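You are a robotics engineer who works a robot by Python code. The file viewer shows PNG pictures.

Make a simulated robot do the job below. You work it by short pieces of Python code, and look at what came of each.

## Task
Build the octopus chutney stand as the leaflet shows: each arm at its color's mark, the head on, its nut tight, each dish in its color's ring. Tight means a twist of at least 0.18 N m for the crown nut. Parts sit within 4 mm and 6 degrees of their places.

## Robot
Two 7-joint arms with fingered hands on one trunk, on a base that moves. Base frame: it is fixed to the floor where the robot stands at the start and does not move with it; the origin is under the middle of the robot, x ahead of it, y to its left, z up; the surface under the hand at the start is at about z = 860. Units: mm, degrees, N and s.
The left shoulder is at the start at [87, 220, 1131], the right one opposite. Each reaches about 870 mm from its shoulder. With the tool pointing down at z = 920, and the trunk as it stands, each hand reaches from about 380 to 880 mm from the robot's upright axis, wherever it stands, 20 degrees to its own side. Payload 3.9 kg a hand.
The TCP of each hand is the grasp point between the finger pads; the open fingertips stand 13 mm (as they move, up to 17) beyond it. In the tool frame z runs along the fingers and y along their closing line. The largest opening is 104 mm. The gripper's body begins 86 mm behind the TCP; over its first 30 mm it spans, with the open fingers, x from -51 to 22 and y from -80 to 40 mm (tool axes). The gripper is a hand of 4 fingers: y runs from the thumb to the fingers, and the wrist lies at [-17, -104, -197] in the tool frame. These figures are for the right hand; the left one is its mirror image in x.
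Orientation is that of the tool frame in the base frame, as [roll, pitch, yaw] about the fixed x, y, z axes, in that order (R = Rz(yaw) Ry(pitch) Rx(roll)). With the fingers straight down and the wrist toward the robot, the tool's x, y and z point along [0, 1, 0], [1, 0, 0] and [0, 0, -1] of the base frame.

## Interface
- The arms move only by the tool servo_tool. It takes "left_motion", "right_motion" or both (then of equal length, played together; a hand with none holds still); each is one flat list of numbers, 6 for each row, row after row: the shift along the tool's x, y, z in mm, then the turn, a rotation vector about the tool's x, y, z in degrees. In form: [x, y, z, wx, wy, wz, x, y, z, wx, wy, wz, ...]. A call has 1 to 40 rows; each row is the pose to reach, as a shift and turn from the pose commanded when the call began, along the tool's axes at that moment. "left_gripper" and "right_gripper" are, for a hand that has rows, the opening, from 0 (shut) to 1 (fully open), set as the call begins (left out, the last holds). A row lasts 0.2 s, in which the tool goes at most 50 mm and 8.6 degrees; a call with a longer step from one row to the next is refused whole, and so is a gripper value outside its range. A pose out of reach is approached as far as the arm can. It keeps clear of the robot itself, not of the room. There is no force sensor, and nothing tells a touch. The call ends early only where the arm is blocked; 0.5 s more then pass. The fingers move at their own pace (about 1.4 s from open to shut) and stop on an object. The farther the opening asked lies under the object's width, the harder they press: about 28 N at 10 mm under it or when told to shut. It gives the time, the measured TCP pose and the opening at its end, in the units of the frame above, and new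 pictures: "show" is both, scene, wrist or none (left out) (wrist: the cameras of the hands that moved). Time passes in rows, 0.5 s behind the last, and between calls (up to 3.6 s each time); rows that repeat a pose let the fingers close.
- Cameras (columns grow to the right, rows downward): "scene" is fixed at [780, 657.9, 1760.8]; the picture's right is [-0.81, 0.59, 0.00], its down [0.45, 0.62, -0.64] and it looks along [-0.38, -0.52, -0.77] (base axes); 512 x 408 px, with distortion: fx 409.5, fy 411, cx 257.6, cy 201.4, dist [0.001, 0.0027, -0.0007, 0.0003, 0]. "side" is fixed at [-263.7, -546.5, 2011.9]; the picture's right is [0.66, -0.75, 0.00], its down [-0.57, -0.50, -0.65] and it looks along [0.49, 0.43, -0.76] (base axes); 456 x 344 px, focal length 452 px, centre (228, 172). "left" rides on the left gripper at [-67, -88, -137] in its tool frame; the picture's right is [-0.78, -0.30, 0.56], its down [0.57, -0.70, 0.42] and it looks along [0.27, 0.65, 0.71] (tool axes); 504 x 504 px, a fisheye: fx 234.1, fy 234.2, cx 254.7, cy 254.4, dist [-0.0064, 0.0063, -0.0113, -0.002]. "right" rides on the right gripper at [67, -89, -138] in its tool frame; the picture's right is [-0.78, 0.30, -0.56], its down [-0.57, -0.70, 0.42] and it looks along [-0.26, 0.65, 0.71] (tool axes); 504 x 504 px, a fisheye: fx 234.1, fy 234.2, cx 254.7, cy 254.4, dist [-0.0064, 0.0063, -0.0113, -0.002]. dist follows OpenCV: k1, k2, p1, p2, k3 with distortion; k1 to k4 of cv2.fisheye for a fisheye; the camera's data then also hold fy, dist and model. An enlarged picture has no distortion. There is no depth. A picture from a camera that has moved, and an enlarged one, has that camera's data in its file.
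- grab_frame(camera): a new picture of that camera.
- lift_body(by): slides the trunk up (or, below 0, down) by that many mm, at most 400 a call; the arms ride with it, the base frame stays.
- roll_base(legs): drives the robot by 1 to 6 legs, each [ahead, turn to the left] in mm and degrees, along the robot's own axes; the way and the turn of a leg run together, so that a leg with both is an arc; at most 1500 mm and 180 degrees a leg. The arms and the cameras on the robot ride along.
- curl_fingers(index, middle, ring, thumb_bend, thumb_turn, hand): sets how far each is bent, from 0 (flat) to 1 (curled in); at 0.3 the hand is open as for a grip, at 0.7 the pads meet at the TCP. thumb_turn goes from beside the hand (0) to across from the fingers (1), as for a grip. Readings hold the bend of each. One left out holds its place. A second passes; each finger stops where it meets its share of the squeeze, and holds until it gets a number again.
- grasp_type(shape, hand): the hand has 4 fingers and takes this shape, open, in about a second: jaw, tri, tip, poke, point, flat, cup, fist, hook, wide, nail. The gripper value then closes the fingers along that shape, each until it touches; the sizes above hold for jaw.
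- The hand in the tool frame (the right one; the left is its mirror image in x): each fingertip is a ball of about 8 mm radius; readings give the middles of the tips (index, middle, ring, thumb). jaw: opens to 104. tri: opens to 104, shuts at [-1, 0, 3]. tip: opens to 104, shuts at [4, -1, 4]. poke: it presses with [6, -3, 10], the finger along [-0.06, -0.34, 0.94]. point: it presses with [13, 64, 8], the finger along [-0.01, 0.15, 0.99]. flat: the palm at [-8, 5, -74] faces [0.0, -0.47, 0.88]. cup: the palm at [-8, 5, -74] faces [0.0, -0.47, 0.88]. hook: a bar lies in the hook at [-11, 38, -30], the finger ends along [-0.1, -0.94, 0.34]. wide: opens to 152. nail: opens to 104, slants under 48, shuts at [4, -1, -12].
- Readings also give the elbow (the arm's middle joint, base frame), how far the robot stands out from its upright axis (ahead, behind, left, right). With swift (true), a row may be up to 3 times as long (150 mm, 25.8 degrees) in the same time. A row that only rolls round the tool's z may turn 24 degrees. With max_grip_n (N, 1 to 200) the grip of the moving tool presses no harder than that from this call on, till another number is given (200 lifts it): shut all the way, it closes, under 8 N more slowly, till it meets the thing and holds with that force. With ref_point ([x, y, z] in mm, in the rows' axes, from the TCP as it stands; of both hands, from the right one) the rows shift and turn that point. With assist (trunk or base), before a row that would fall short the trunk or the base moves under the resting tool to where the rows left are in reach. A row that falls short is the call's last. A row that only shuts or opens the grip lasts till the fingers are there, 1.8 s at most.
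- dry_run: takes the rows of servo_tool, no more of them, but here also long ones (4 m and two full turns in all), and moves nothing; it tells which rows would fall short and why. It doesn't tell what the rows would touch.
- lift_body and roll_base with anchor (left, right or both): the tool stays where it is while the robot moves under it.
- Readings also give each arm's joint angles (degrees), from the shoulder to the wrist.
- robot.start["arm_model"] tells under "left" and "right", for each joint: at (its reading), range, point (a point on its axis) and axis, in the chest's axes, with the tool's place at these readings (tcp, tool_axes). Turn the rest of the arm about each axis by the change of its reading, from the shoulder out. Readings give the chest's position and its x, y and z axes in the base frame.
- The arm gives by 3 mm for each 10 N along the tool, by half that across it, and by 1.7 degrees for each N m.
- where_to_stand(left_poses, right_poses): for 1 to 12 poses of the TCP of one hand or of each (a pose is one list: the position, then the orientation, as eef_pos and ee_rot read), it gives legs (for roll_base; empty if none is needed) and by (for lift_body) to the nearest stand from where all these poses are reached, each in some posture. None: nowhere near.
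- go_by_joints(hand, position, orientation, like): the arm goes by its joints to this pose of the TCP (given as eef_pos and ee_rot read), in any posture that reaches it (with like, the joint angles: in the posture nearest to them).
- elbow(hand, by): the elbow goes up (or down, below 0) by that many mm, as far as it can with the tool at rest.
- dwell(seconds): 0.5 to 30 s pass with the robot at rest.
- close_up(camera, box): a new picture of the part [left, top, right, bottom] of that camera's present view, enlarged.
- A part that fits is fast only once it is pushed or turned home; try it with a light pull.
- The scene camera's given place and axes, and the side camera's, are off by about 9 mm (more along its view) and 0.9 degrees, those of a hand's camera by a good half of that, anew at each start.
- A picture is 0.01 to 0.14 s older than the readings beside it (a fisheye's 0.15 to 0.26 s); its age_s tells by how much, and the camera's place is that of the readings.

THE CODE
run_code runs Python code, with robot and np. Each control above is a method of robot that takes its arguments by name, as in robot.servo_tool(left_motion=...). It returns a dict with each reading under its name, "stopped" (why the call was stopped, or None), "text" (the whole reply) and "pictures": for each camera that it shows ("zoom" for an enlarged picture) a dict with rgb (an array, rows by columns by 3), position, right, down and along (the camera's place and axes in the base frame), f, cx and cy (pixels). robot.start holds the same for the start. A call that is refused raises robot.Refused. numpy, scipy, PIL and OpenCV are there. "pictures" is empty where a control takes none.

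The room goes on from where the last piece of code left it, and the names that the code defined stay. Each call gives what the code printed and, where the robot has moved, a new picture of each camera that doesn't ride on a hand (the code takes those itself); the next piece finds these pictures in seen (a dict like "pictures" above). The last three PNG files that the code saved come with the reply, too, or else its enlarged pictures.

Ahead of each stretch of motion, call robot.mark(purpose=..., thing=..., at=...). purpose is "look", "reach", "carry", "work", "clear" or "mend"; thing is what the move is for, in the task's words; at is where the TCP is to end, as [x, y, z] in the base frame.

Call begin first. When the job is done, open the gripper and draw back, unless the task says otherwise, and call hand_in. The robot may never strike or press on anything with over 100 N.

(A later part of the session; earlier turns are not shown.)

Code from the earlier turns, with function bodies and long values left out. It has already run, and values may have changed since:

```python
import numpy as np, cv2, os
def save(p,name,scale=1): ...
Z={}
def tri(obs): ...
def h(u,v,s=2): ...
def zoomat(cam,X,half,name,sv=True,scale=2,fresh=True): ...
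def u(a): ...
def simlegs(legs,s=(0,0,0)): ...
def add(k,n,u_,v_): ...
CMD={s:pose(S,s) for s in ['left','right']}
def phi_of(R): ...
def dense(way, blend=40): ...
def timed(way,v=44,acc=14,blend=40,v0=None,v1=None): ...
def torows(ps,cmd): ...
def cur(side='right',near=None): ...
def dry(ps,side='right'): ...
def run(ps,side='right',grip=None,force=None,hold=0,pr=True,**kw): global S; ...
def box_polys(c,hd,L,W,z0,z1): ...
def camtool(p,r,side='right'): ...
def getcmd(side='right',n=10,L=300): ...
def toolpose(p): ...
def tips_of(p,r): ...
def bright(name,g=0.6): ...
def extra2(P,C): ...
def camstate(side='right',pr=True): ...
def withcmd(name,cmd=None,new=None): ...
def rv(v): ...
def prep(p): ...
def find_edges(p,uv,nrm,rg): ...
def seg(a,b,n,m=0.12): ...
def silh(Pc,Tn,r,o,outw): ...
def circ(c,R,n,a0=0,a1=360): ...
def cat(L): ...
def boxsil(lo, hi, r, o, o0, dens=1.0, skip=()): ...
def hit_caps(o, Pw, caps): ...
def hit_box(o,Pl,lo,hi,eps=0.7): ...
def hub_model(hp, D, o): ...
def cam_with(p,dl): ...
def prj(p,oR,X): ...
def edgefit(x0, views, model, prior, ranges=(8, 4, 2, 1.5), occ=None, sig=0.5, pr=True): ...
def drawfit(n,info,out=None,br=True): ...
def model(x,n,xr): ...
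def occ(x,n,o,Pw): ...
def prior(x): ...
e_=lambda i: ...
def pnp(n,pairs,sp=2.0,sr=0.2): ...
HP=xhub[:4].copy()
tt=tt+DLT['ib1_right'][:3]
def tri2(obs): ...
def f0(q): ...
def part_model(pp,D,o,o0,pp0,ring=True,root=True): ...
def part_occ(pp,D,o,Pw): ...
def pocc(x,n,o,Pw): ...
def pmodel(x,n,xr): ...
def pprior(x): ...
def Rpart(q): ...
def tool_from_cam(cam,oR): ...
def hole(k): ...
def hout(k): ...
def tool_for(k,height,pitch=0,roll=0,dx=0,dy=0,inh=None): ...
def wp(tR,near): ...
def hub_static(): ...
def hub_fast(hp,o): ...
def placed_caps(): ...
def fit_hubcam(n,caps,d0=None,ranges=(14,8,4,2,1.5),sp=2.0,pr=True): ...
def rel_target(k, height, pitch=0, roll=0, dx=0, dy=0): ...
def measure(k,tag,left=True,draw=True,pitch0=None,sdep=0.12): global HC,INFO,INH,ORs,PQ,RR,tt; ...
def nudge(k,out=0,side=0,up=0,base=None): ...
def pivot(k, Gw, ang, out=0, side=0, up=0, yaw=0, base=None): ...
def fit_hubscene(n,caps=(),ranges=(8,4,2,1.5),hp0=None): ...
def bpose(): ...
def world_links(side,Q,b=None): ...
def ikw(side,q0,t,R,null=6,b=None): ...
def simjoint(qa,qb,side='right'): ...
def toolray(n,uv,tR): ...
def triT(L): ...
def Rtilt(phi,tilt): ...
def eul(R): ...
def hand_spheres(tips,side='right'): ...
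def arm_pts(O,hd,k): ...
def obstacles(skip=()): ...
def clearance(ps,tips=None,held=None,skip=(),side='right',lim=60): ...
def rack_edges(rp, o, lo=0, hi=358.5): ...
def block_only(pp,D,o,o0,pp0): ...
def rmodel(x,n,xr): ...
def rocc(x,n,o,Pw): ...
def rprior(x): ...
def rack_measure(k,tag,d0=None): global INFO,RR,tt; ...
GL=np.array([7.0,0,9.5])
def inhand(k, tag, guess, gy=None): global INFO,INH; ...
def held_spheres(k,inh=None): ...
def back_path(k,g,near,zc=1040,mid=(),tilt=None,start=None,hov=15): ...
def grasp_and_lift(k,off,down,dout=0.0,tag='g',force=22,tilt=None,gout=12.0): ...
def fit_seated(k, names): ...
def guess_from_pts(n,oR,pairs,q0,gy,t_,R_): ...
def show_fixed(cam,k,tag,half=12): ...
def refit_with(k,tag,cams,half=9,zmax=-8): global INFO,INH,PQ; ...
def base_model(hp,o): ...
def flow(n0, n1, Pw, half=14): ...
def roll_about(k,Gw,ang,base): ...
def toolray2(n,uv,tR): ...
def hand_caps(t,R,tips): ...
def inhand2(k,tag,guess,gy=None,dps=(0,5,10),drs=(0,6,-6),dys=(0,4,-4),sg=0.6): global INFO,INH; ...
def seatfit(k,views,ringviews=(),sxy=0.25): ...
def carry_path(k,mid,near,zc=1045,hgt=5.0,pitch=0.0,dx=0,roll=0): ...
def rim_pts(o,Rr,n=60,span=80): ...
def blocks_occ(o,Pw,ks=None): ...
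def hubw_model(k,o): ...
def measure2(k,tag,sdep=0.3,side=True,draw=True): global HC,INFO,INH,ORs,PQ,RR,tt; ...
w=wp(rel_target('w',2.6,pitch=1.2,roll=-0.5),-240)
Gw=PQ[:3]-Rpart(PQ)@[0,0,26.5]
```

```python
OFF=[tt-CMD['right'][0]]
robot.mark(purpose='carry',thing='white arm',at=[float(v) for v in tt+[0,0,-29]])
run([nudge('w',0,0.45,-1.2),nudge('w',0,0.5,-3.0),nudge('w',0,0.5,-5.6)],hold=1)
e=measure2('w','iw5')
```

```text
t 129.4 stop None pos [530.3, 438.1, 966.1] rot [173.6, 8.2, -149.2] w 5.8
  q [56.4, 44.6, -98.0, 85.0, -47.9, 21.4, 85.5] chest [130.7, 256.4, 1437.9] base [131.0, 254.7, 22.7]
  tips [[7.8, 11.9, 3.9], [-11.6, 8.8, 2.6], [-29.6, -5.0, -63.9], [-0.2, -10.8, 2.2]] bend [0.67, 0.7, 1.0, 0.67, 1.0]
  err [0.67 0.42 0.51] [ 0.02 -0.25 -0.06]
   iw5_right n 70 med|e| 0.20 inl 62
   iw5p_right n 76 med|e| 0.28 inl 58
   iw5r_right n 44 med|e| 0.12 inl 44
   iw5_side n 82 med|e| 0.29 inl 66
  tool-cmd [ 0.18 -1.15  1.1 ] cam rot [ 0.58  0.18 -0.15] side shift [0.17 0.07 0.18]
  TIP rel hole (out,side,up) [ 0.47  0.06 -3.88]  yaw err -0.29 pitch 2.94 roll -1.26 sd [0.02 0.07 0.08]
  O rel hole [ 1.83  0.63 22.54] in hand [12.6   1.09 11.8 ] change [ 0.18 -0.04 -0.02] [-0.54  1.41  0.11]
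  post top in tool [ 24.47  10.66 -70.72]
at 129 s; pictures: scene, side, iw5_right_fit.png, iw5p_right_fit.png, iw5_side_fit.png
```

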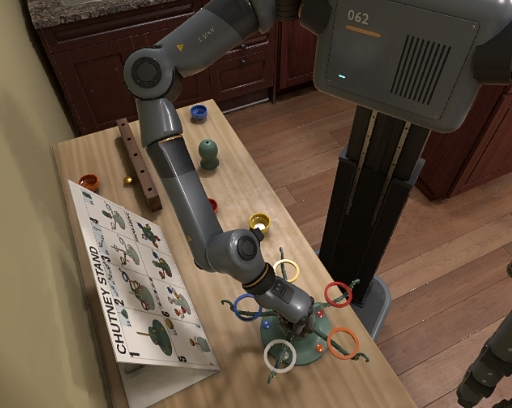

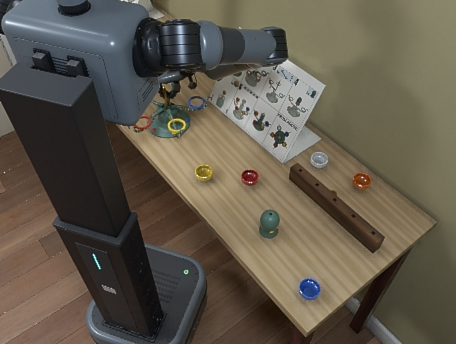

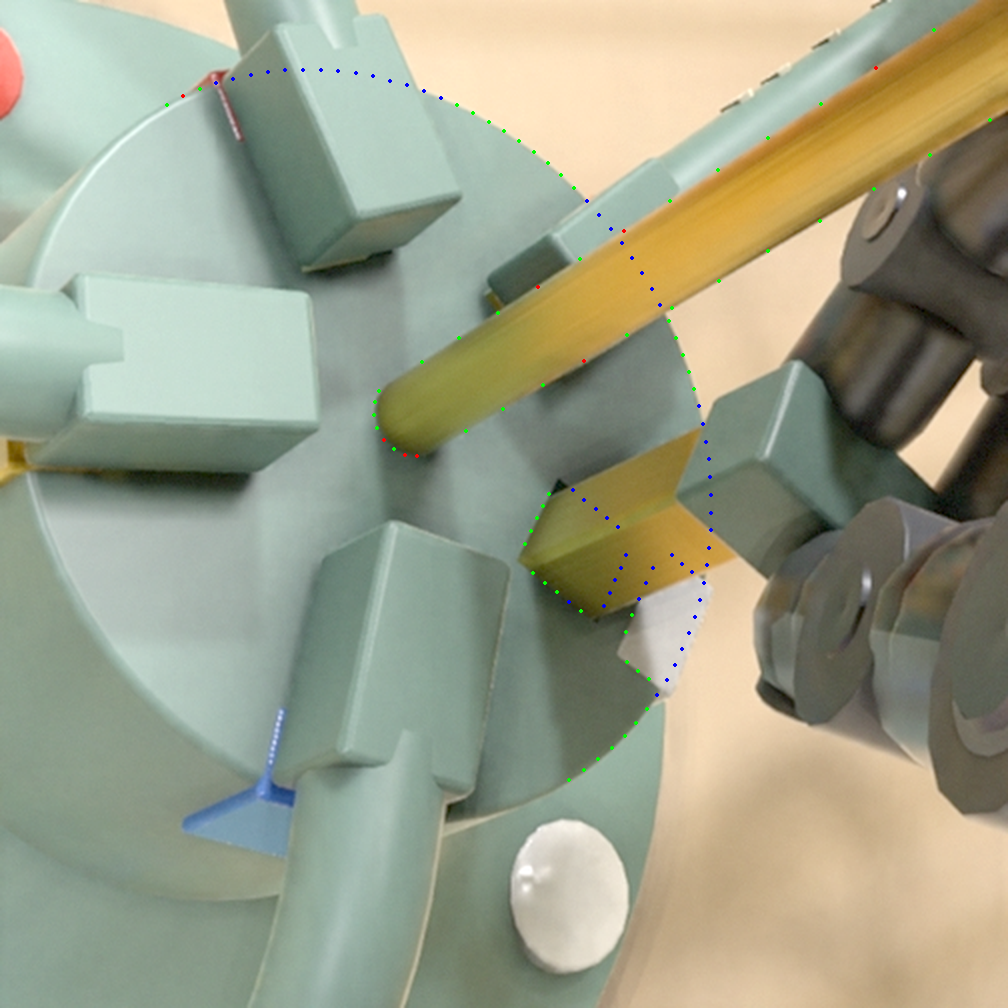

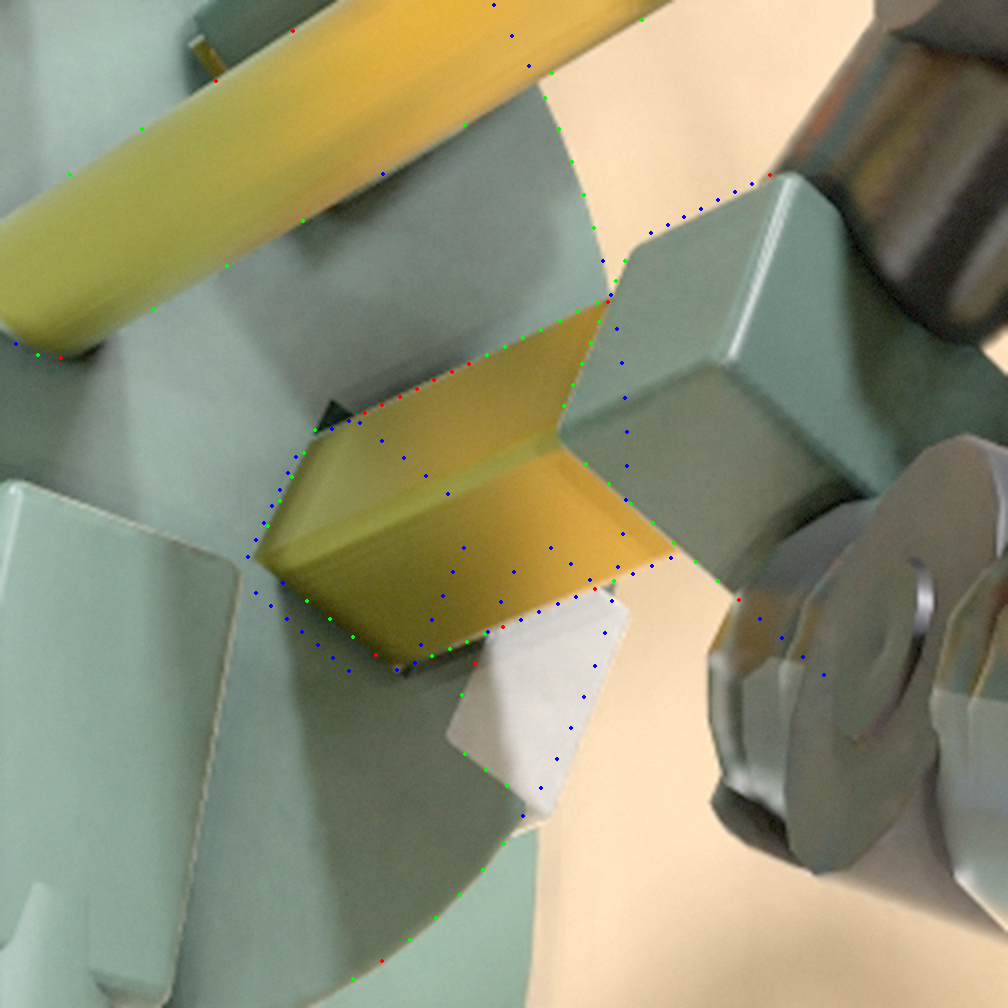

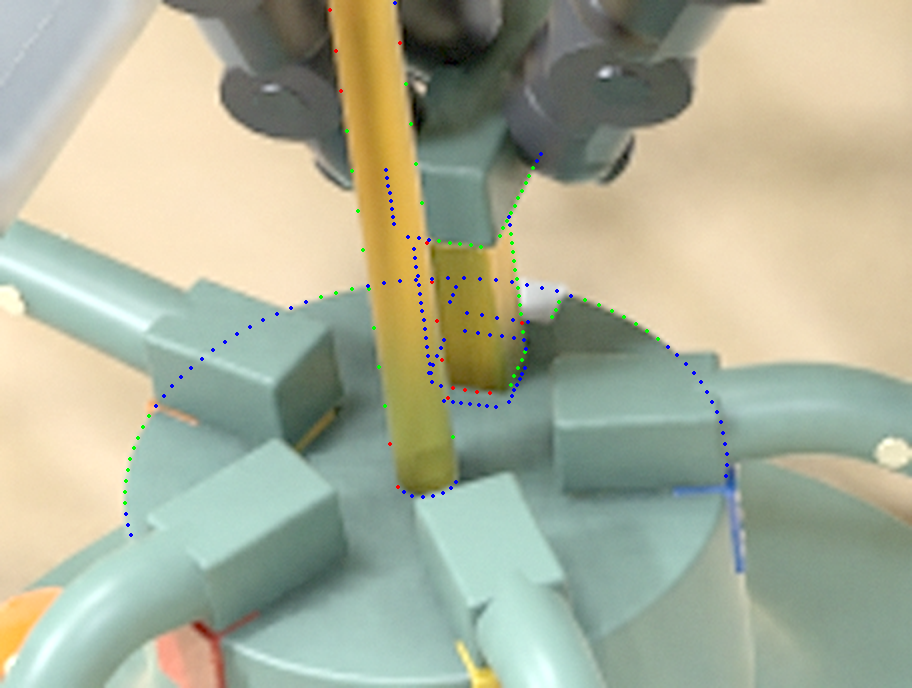

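```python
OFF=[tt-CMD['right'][0]]
Gw=PQ[:3]+Rpart(PQ)@[8,0,10.5]
robot.mark(purpose='work',thing='white arm',at=[float(v) for v in tt+[0,0,-22]])
psA=[nudge('w',-0.5,-0.1,-2.2),nudge('w',-0.9,-0.2,-4.8),nudge('w',-1.1,-0.25,-7.2)]
plan=[(0,-1.1,-0.25,-7.4),(0,-1.1,-0.25,-7.6),(1.2,-1.2,-0.3,-8.2),(3.2,-1.2,-0.3,-9.3),(5.3,-1.2,-0.3,-10.8),(6.8,-1.2,-0.3,-12.8),(7,-1.3,-0.3,-14.5)]
psB=[pivot('w',Gw,*p_) for p_ in plan]
for p_ in psA[-1:]+psB[-1:]+[pivot('w',Gw,7,-1.4,-0.3,-22)]:
    print((p_[1].T@(HP[:3]+[0,0,103]-p_[0]-OFF[0])).round(1),end=' '); clearance([(p_[0]+OFF[0],p_[1])],lim=15)
if run(psA,pr=True):
    run(psB,grip=0,force=8,hold=1)
    tn,Rn=CMD['right'][0]+OFF[0],CMD['right'][1]
    INH=(Rn.T@(hole('w')+0.6*u(hout('w'))+[0,0,PQ[2]-HP[2]-14.5]-tn),Rn.T@Rpart(np.r_[0,0,0,hout('w')+0.5,2.6,1.0]))
    e=measure2('w','iw6',sdep=0.8)
```

```text
[ 22.9  11.5 -77.5] {'post': (9.6, 0, array([   0.,   20., -100.])), 'stand o': (13.3, 0, array([ 8., 12.,  4.]))}
[ 32.3  12.2 -81.7] {'post': (13.6, 0, array([   0.,   20., -100.])), 'stand b': (14.0, 0, array([ -0., -11.,   2.])), 'stand o': (9.3, 0, array([ 8., 12.,  4.]))}
[ 32.1  13.1 -89.1] {'post': (9.7, 0, array([   0.,   20., -100.])), 'stand b': (10.0, 0, array([ -0., -23., -12.])), 'stand o': (5.3, 0, array([ 8., 27., -6.]))}
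t 130.4 stop None pos [529.5, 438.9, 958.0] rot [173.6, 8.2, -149.2] w 5.8
  q [55.3, 44.0, -97.6, 84.1, -47.8, 21.3, 84.4] chest [130.9, 256.6, 1437.9] base [131.0, 254.7, 22.7]
  tips [[7.8, 11.9, 3.9], [-11.6, 8.8, 2.6], [-29.6, -5.0, -63.9], [-0.2, -10.8, 2.2]] bend [0.67, 0.7, 1.0, 0.67, 1.0]
  err [ 0.7   1.98 -0.39] [ 0.02 -0.25 -0.06]
t 132.2 stop None pos [529.5, 437.6, 950.3] rot [173.4, 1.3, -149.4] w 7.4
  q [55.7, 40.9, -97.7, 78.2, -43.8, 28.4, 85.6] chest [130.9, 256.7, 1437.9] base [131.0, 254.7, 22.6]
  tips [[7.3, 13.2, 4.0], [-10.7, 9.5, 2.3], [-29.6, -5.0, -63.9], [0.1, -12.9, 3.2]] bend [0.66, 0.69, 1.0, 0.67, 1.0]
  err [ 0.52  0.64 -0.49] [ 0.11 -0.31 -0.23]
   iw6_right n 59 med|e| 0.31 inl 50
   iw6p_right n 55 med|e| 0.23 inl 43
   iw6r_right n 44 med|e| 0.10 inl 44
   iw6_side n 55 med|e| 0.49 inl 36
  tool-cmd [ 0.25 -0.79  3.2 ] cam rot [ 0.48  0.27 -0.07] side shift [0.2  0.13 0.15]
  TIP rel hole (out,side,up) [ -0.5   -0.49 -16.62]  yaw err -0.04 pitch 3.52 roll -0.67 sd [0.03 0.11 0.15]
  O rel hole [ 1.13 -0.18  9.79] in hand [11.13  0.12 13.2 ] change [-0.18 -0.58  0.23] [-1.83  1.27 -0.33]
  post top in tool [ 32.08  11.82 -79.79]
at 132 s; pictures: scene, side, iw6_right_fit.png, iw6p_right_fit.png, iw6_side_fit.png
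```

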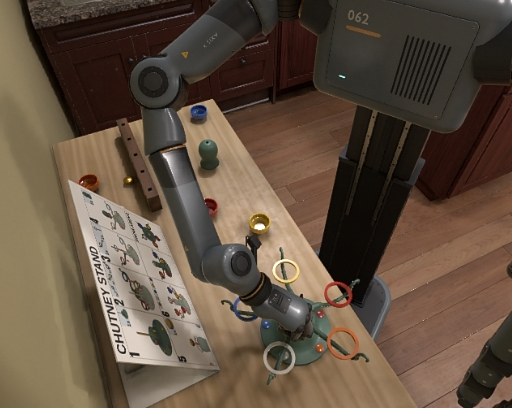

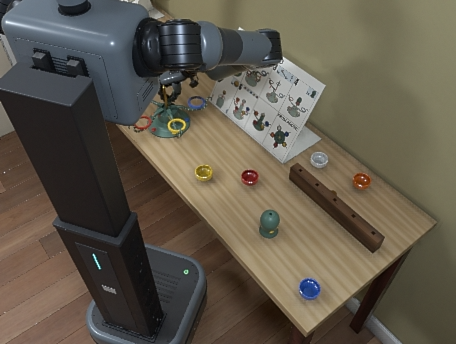

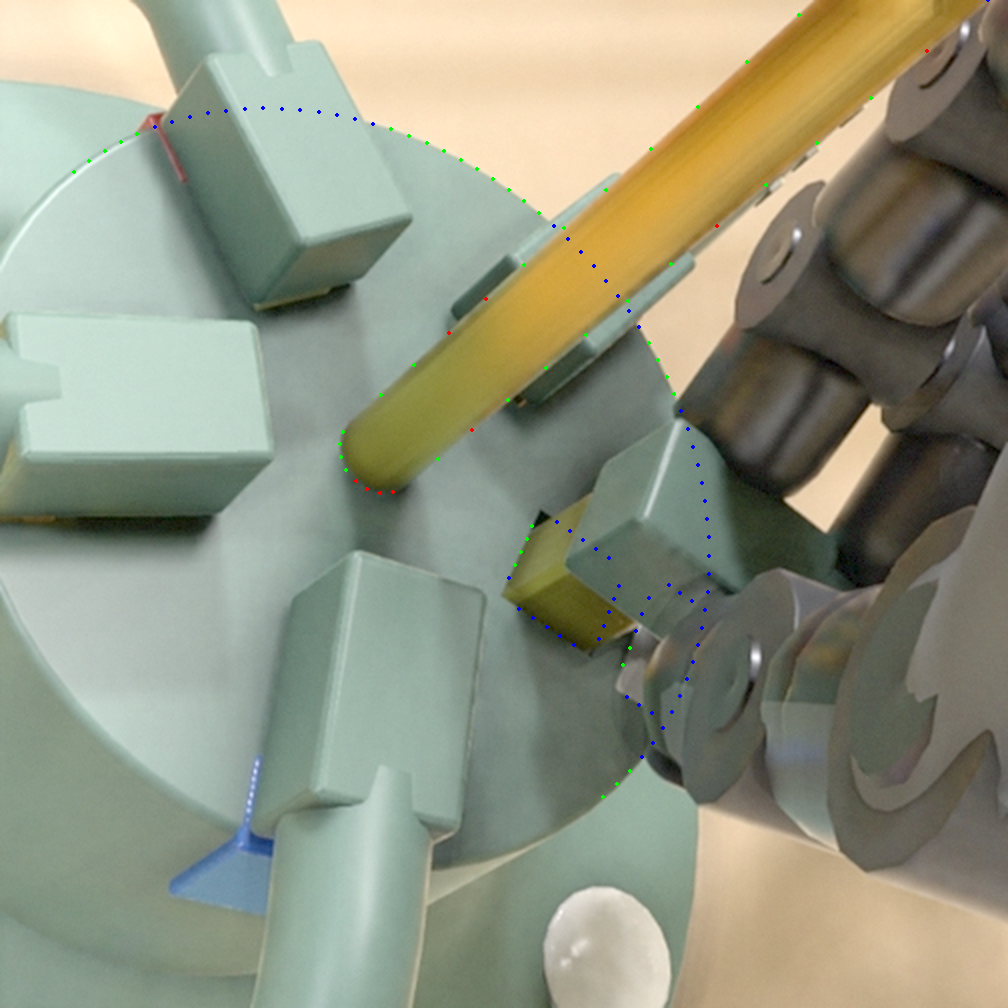

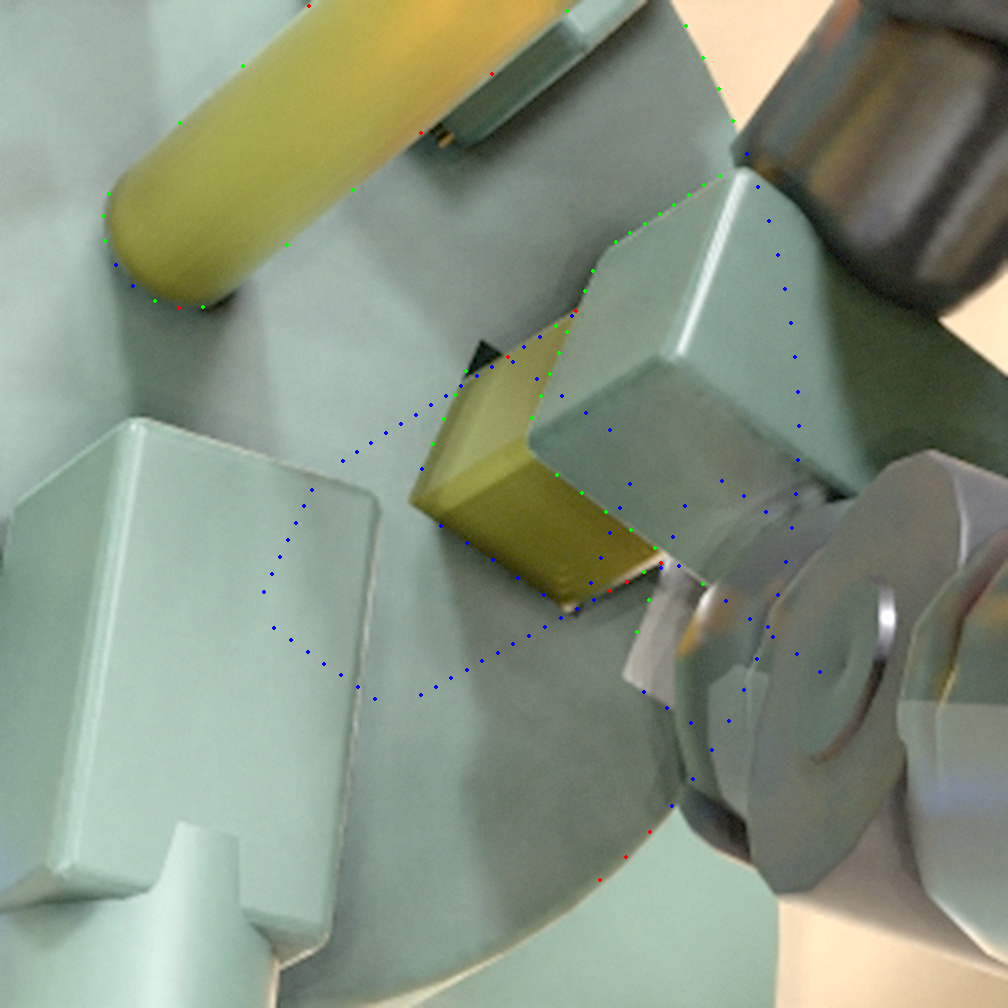

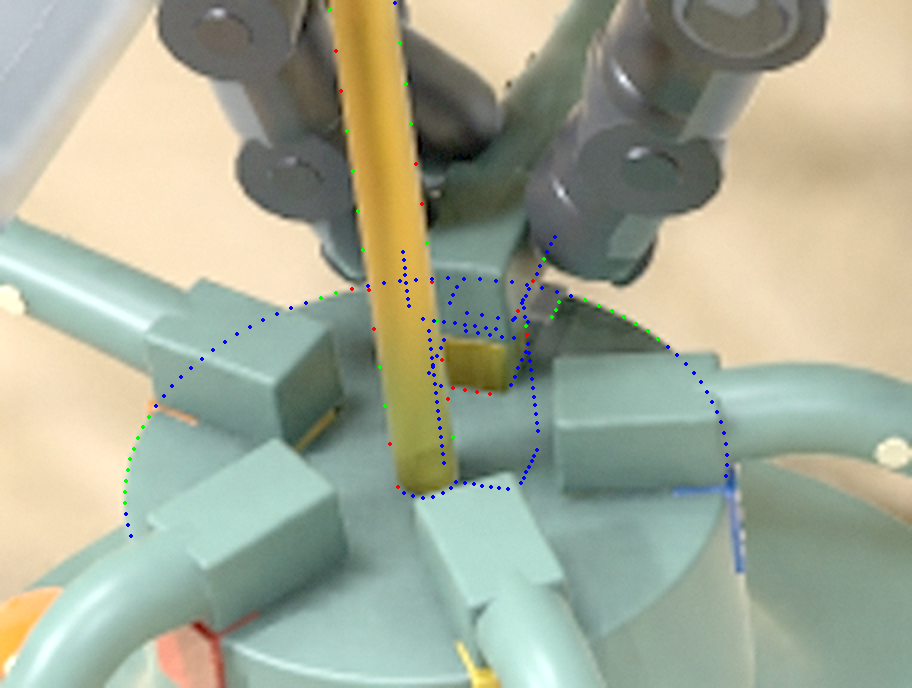

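```python
OFF=[tt-CMD['right'][0]]
Gw=PQ[:3]+Rpart(PQ)@GL
print(wp(roll_about('w',Gw,-3,CMD['right']),-240)[2],wp(CMD['right'],-240)[2])
ps=[nudge('w',o_,s_,z_,base=roll_about('w',Gw,a_,CMD['right'])) for a_,o_,s_,z_ in [(-0.6,-0.2,0,-1.2),(-1.5,-0.4,0,-3.4),(-2.5,-0.6,0,-6.0),(-3.3,-0.7,0,-8.4),(-3.5,-0.7,0,-10.2)]]
clearance([(p_[0]+OFF[0],p_[1]) for p_ in ps],lim=15)
run(ps,hold=1)
tn,Rn=CMD['right'][0]+OFF[0]+[0,0,1],CMD['right'][1]
INH=(Rn.T@(hole('w')+0.5*u(hout('w'))+[0,0,1]-tn),Rn.T@Rpart(np.r_[0,0,0,hout('w'),2.0,-1.0]))
e=measure2('w','iw7',sdep=0.8)
```

```text
[-3.66 -0.91  0.03] [-6.66 -0.98  0.06]
{'post': (10.7, 4, array([   0.,   20., -100.])), 'stand b': (9.1, 4, array([  0., -25., -11.])), 'stand o': (3.4, 4, array([ 8., 28., -6.]))}
t 133.5 stop None pos [528.1, 436.6, 944.2] rot [176.7, 1.2, -149.2] w 7.4
  q [58.7, 39.3, -101.1, 77.4, -45.6, 27.1, 89.8] chest [130.7, 256.3, 1437.9] base [131.0, 254.7, 22.6]
  tips [[8.3, 12.1, 3.5], [-10.9, 10.1, 4.1], [-29.6, -5.0, -63.9], [0.1, -12.9, 3.2]] bend [0.67, 0.69, 1.0, 0.67, 1.0]
  err [-0.14 -0.25  3.52] [ 0.27 -0.19 -0.08]
   iw7_right n 47 med|e| 0.30 inl 34
   iw7p_right n 33 med|e| 0.14 inl 29
   iw7r_right n 43 med|e| 0.09 inl 43
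   iw7_side n 51 med|e| 0.38 inl 38
  tool-cmd [-0.12 -1.46  5.02] cam rot [ 0.23 -0.09  0.03] side shift [0.21 0.08 0.16]
  TIP rel hole (out,side,up) [ -0.43  -0.89 -25.22]  yaw err 0.02 pitch 1.89 roll -0.57 sd [0.04 0.09 0.13]
  O rel hole [ 0.45 -0.62  1.23] in hand [10.46  0.6  13.44] change [-0.49 -0.35  0.51] [0.16 0.29 0.16]
  post top in tool [ 30.56   7.76 -88.57]
at 133 s; pictures: scene, side, iw7_right_fit.png, iw7p_right_fit.png, iw7_side_fit.png
```

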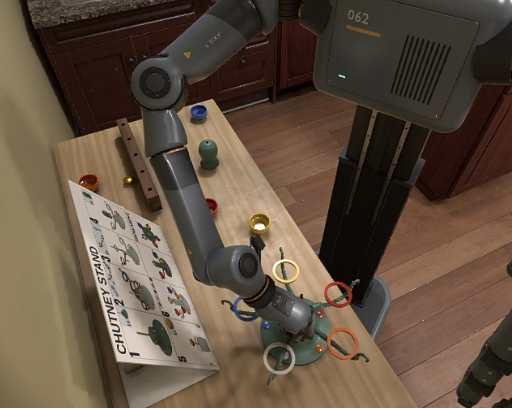

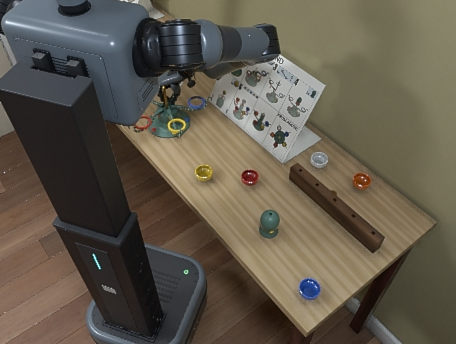

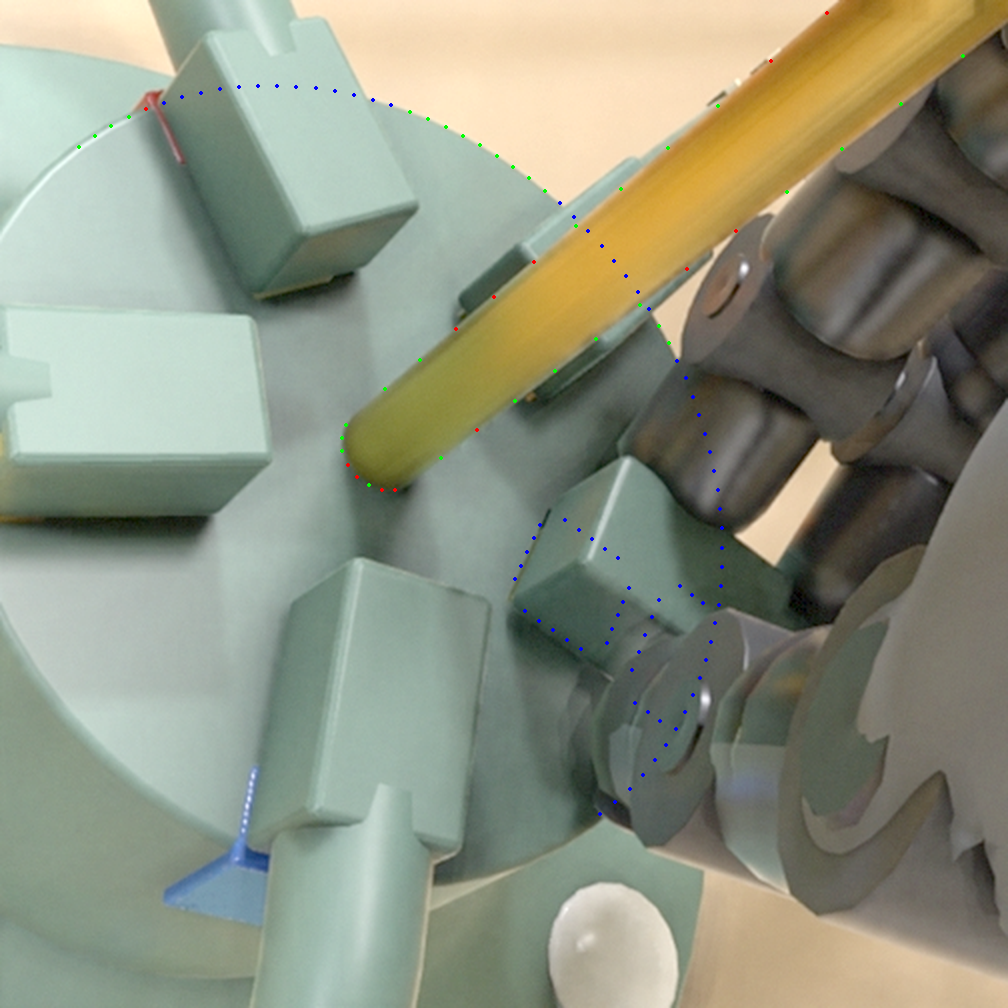

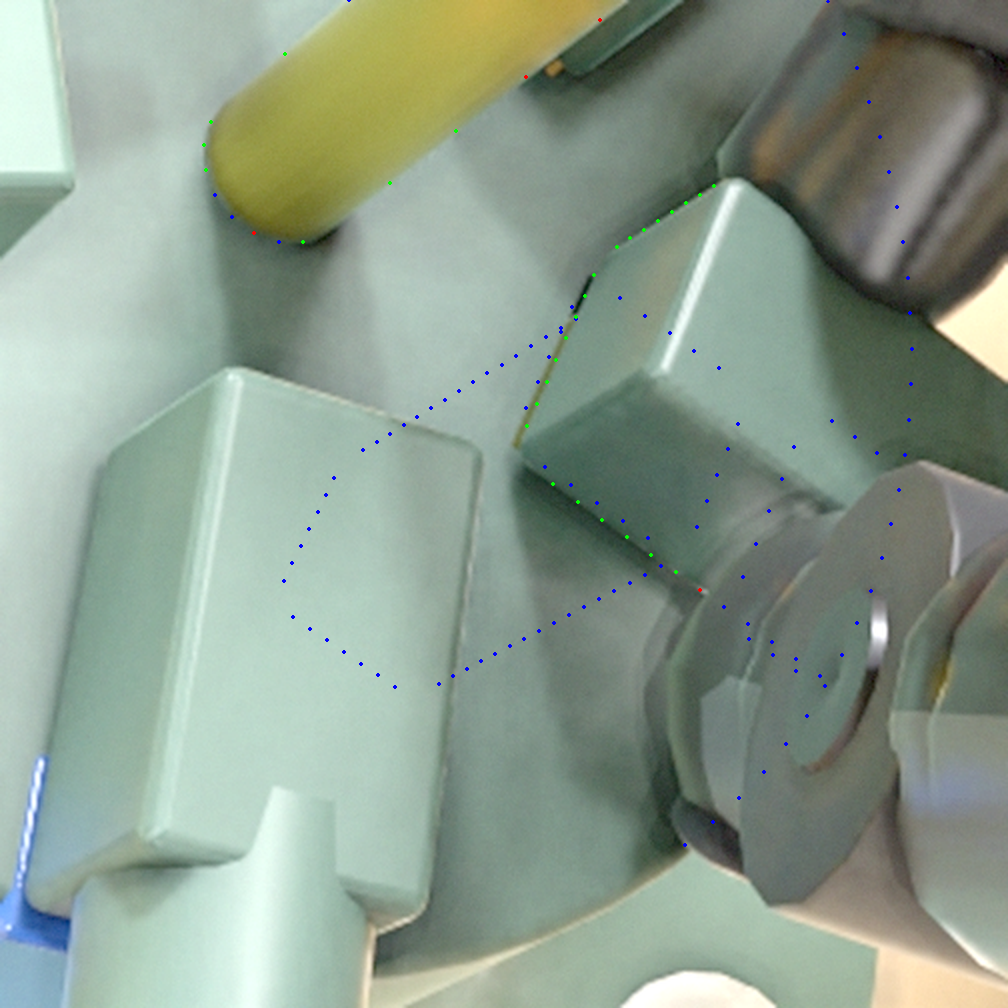

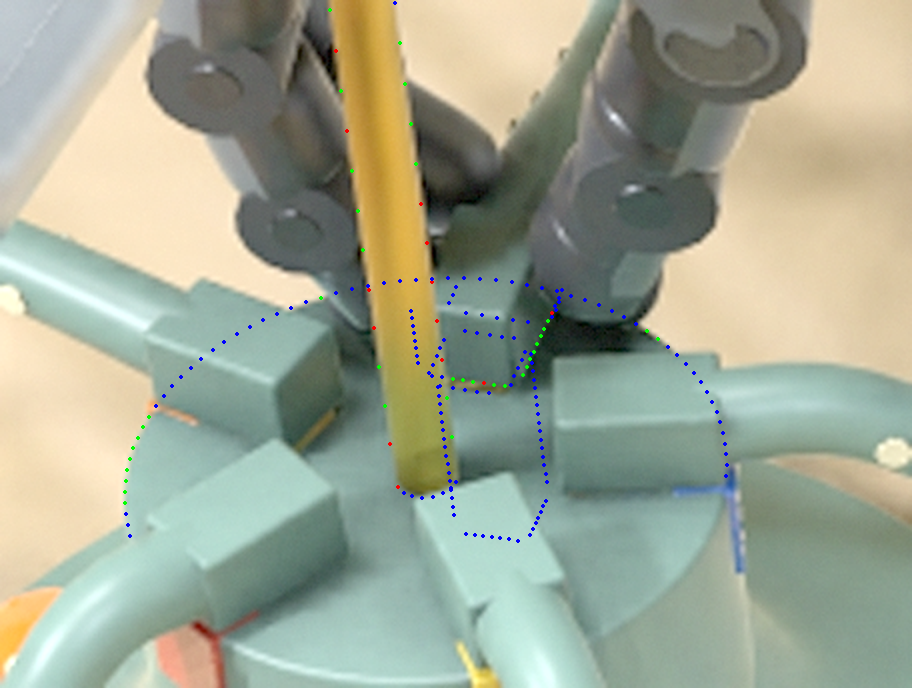

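```python
for n in ['l_c','l_e','l_f']: save(Z[n],n+'.png',2)
```

```text
at 133 s; pictures: l_c.png, l_e.png, l_f.png
```

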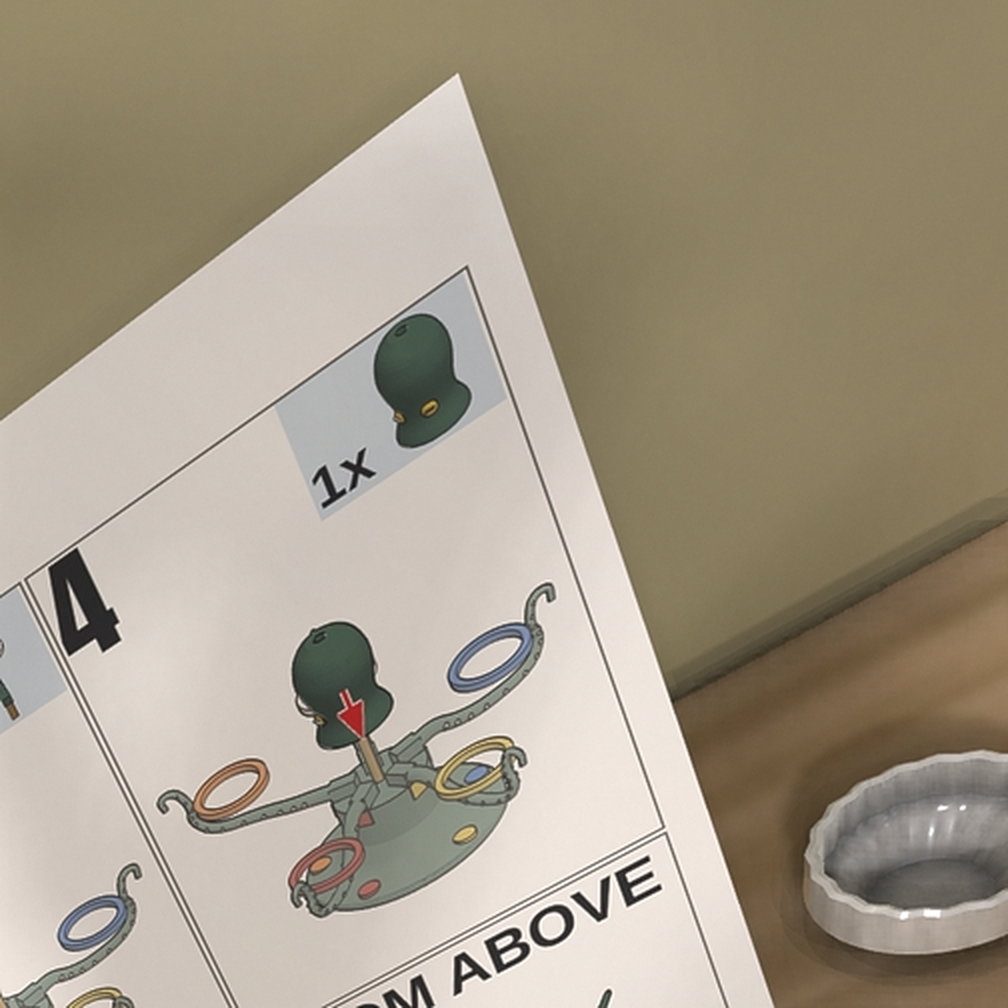

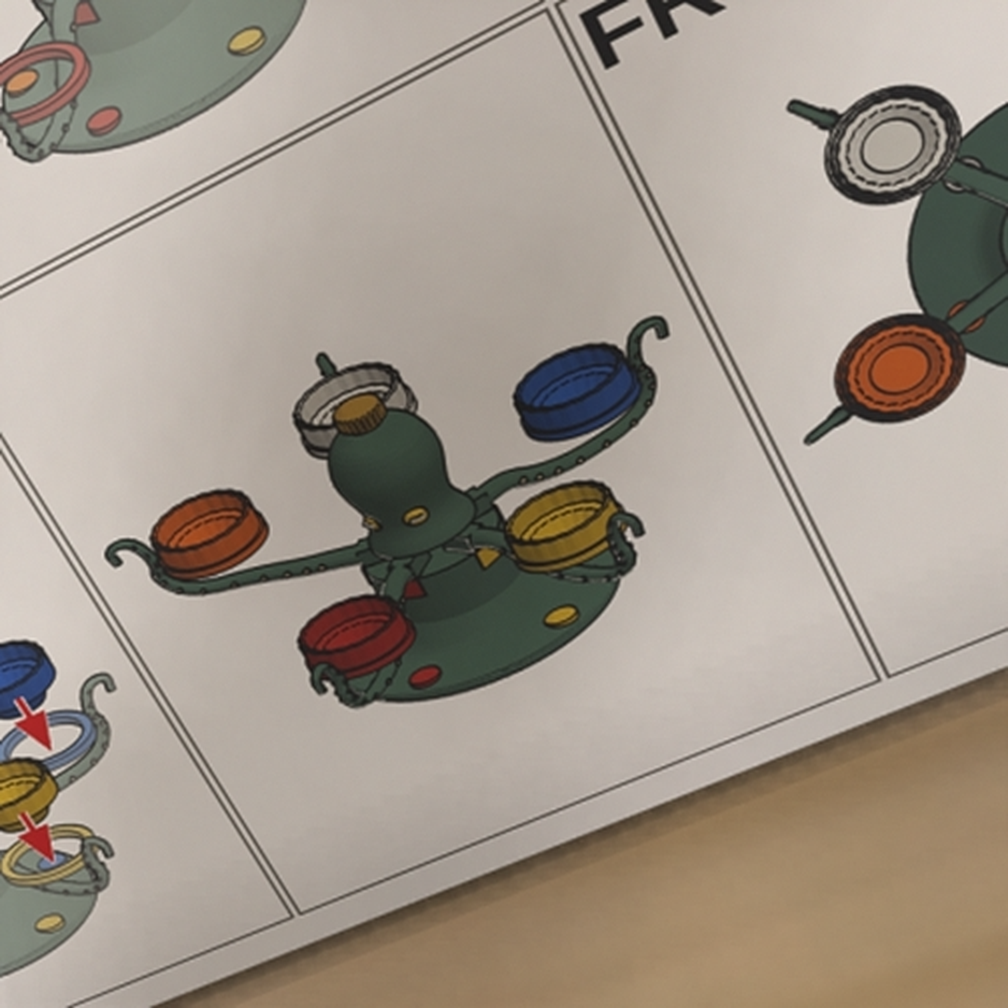

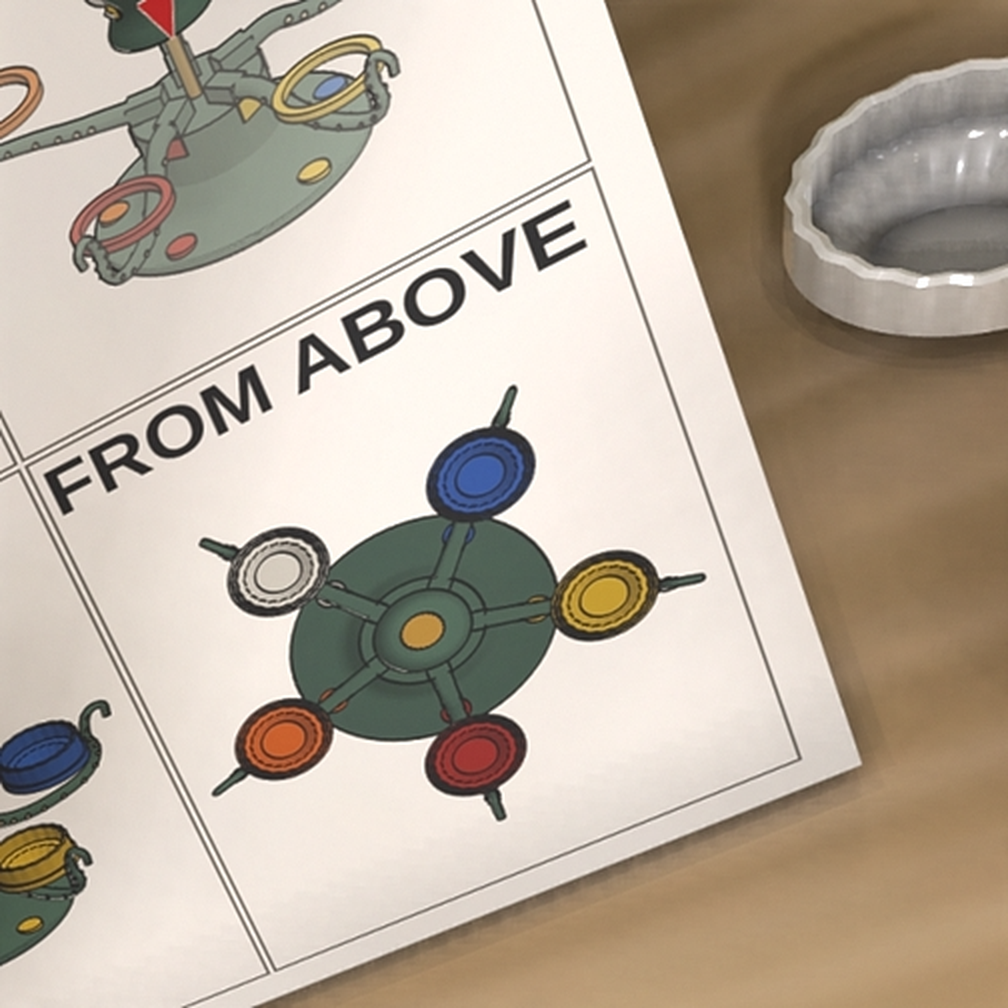

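```python
Hc=np.array([375.7,-147,905.])
zoomat('scene',Hc,20,'head_scene1'); zoomat('side',Hc,19,'head_side1'); save(Z['head_right0'],'head_right0.png',2)
```

```text
at 133 s; pictures: head_scene1.png, head_side1.png, head_right0.png
```

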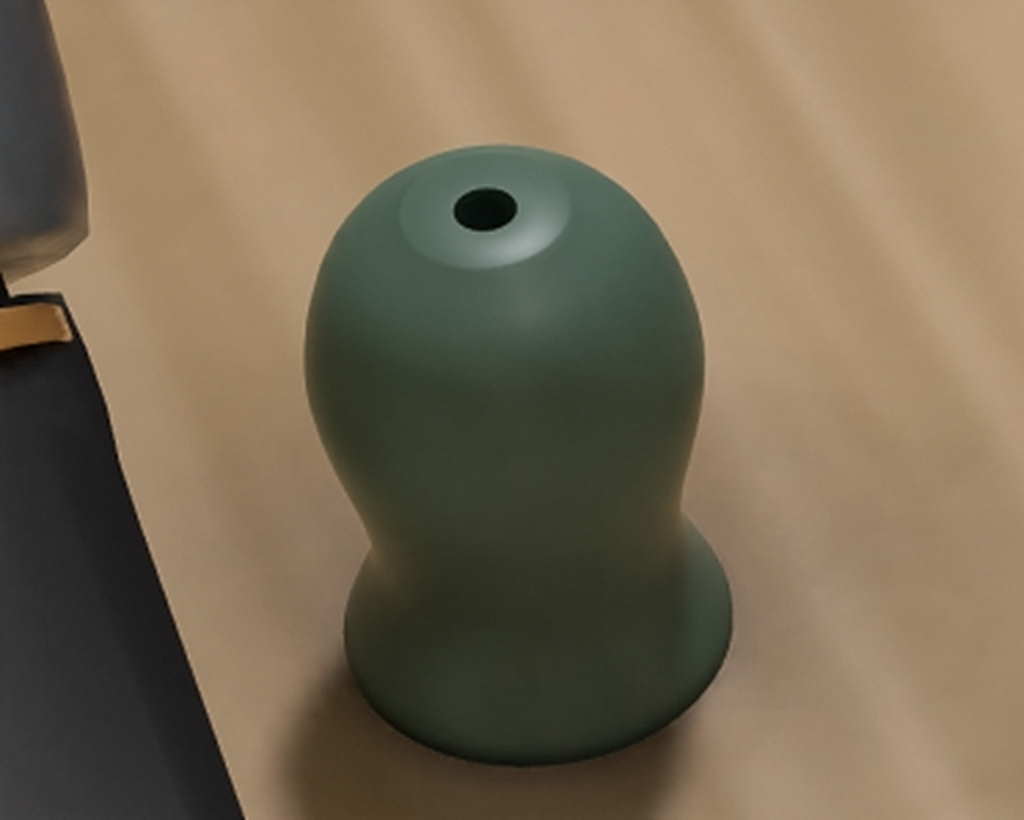

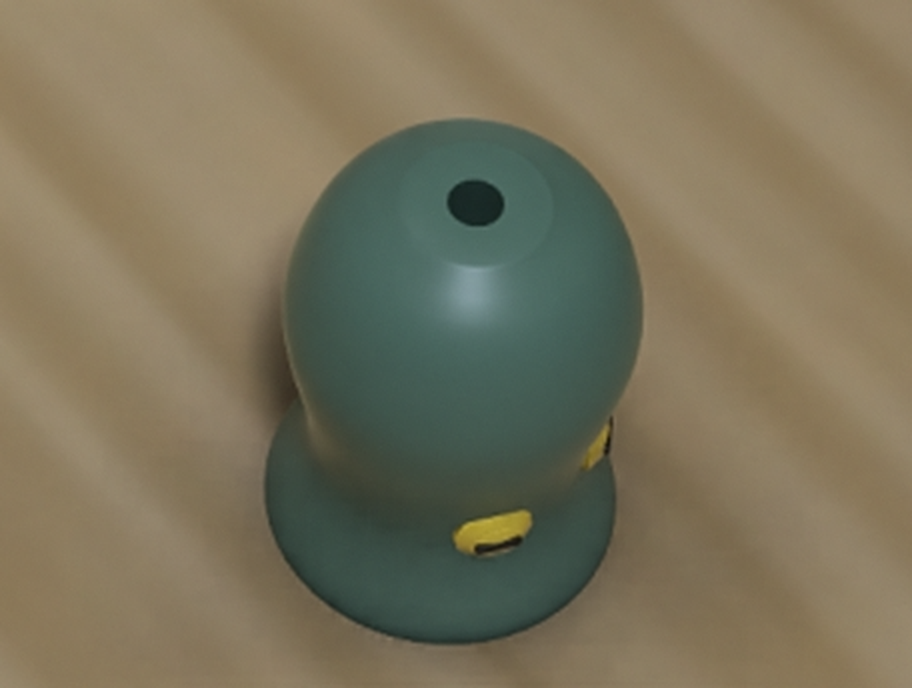

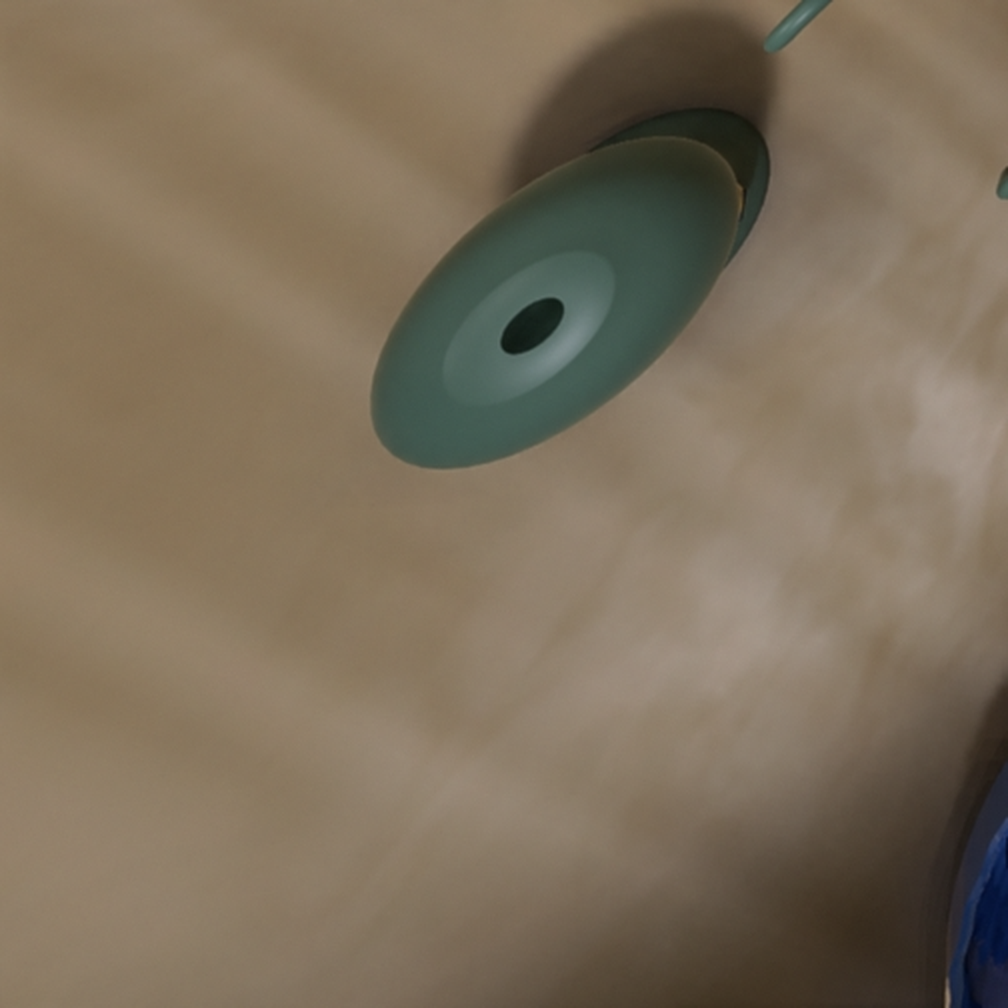

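```python
from scipy.interpolate import CubicSpline, PchipInterpolator
X,e=tri([(Z['head_scene1'],h(486,209)),(Z['head_side1'],h(476,203))]); print('top',X,e)
X2,e=tri([(Z['head_scene1'],h(486,209)),(Z['head_side1'],h(476,203)),(Z['head_right0'],h(532,326)),(Z['go3r_right'],h(634,843))]); print('top',X2,e)
HZ=np.array([0,2.5,7,14,22,32,44,56,66,74,79.5,83.0])
HR0=np.array([26.0,27.0,25.5,22,20.5,22,25.5,27.3,25.5,21.5,16.5,11.6])
def rev_pts(c,R,o,o0,zk,rk,zs,th=0):
    # outline of a body of revolution: axis point c (z=0), frame R
    cs=CubicSpline(zk,rk); ol=R.T@(o-c); D=np.hypot(*ol[:2]); t0=np.arctan2(ol[1],ol[0])
    r=cs(zs); dr=cs(zs,1); ca=np.clip((r-dr*(zs-ol[2]))/D,-1,1); a=np.arccos(ca)
    L=[]
    for s in (1,-1):
        t=t0+s*a; L.append((np.c_[r*np.cos(t),r*np.sin(t),zs],np.c_[-np.sin(t),np.cos(t),0*t]))
    P_,T_=cat(L); return P_@R.T+c,T_@R.T,np.r_[np.abs(ca)<0.97,np.abs(ca)<0.97]
def rev_hidden(c,R,o,Pw,zk,rk,m=0.35):
    cs=CubicSpline(zk,rk); ol=R.T@(o-c); Pl=(Pw-c)@R; d=ol-Pl; d/=np.linalg.norm(d,axis=1,keepdims=True)
    s=np.linspace(1,110,56); Q=Pl[:,None]+s[None,:,None]*d[:,None]; z=Q[...,2]
    return ((z>zk[0])&(z<zk[-1])&(np.hypot(Q[...,0],Q[...,1])<cs(np.clip(z,zk[0],zk[-1]))-m)).any(1)
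ZS=np.r_[np.linspace(2,12,5),np.linspace(15,66,18),np.linspace(68,82,12)]
def head_model(c,R,o,o0,zk,rk,rh,Hh):
    P_,T_,ok=rev_pts(c,R,o,o0,zk,rk,ZS*Hh/83.); ol=R.T@(o0-c); az=np.degrees(np.arctan2(ol[1],ol[0]))
    A=[circ([0,0,Hh],rh,16),circ([0,0,HB[0]],HB[1],22,az-72,az+78)]; Pc,Tc=cat(A)
    return np.r_[P_,Pc@R.T+c],np.r_[T_,Tc@R.T],np.r_[ok,np.ones(len(Pc),bool)]
HB=[1.2,26.8]
views=['head_scene1','head_side1','head_right0','go3r_right']
def unp(x): return np.array([x[0],x[1],861.5]),HZ*x[2]/83.,x[4:16],x[3],x[2]
def camx(x,n):
    i=views.index(n); return cam_with(Z[n],np.r_[x[18+3*(i-2):21+3*(i-2)],0,0,0] if i>=2 else np.zeros(6))
OKS={}
def model(x,n,xr):
    HB[:]=x[16:18]; c,zk,rk,rh,Hh=unp(x); oR=camx(x,n); P_,T_,ok=head_model(c,np.eye(3),oR[0],camx(xr,n)[0],zk,rk,rh,Hh); OKS[n]=ok; return oR,P_,T_
def occ(x,n,o,Pw):
    c,zk,rk,rh,Hh=unp(x); return ~OKS[n]|rev_hidden(c,np.eye(3),o,Pw,zk,rk,0.6)
x0=np.r_[X[:2],X[2]-861.5,4.3,HR0,1.2,26.8,np.zeros(6)]
x,sd,info=edgefit(x0,views,model,lambda x:np.r_[(x[4:16]-HR0)/2,(x[16]-1.2)/0.5,x[18:]/2,np.diff(x[4:16]-HR0,2)/1.0],(12,8,5,3,2,1.5),occ)
print(x.round(2)); XH=x
for n in ['head_scene1','head_side1','go3r_right']: drawfit(n,info)
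```

```text
top [ 375.95 -147.04  944.82] [0.03, 0.03]
top [ 375.87 -146.88  944.63] [0.23, 0.24, 0.42, 0.48]
   head_scene1 n 92 med|e| 0.11 inl 92
   head_side1 n 82 med|e| 0.15 inl 69
   head_right0 n 53 med|e| 0.18 inl 50
   go3r_right n 60 med|e| 0.14 inl 55
[ 376.02 -147.03   83.31    4.47   28.72   29.81   27.81   24.06   23.3    25.03   28.05   28.99   26.83   23.05   17.45   11.44   -1.6    29.43    0.48
   -0.27    0.23    1.1    -0.35    1.41]
at 133 s; pictures: head_scene1_fit.png, head_side1_fit.png, go3r_right_fit.png
```

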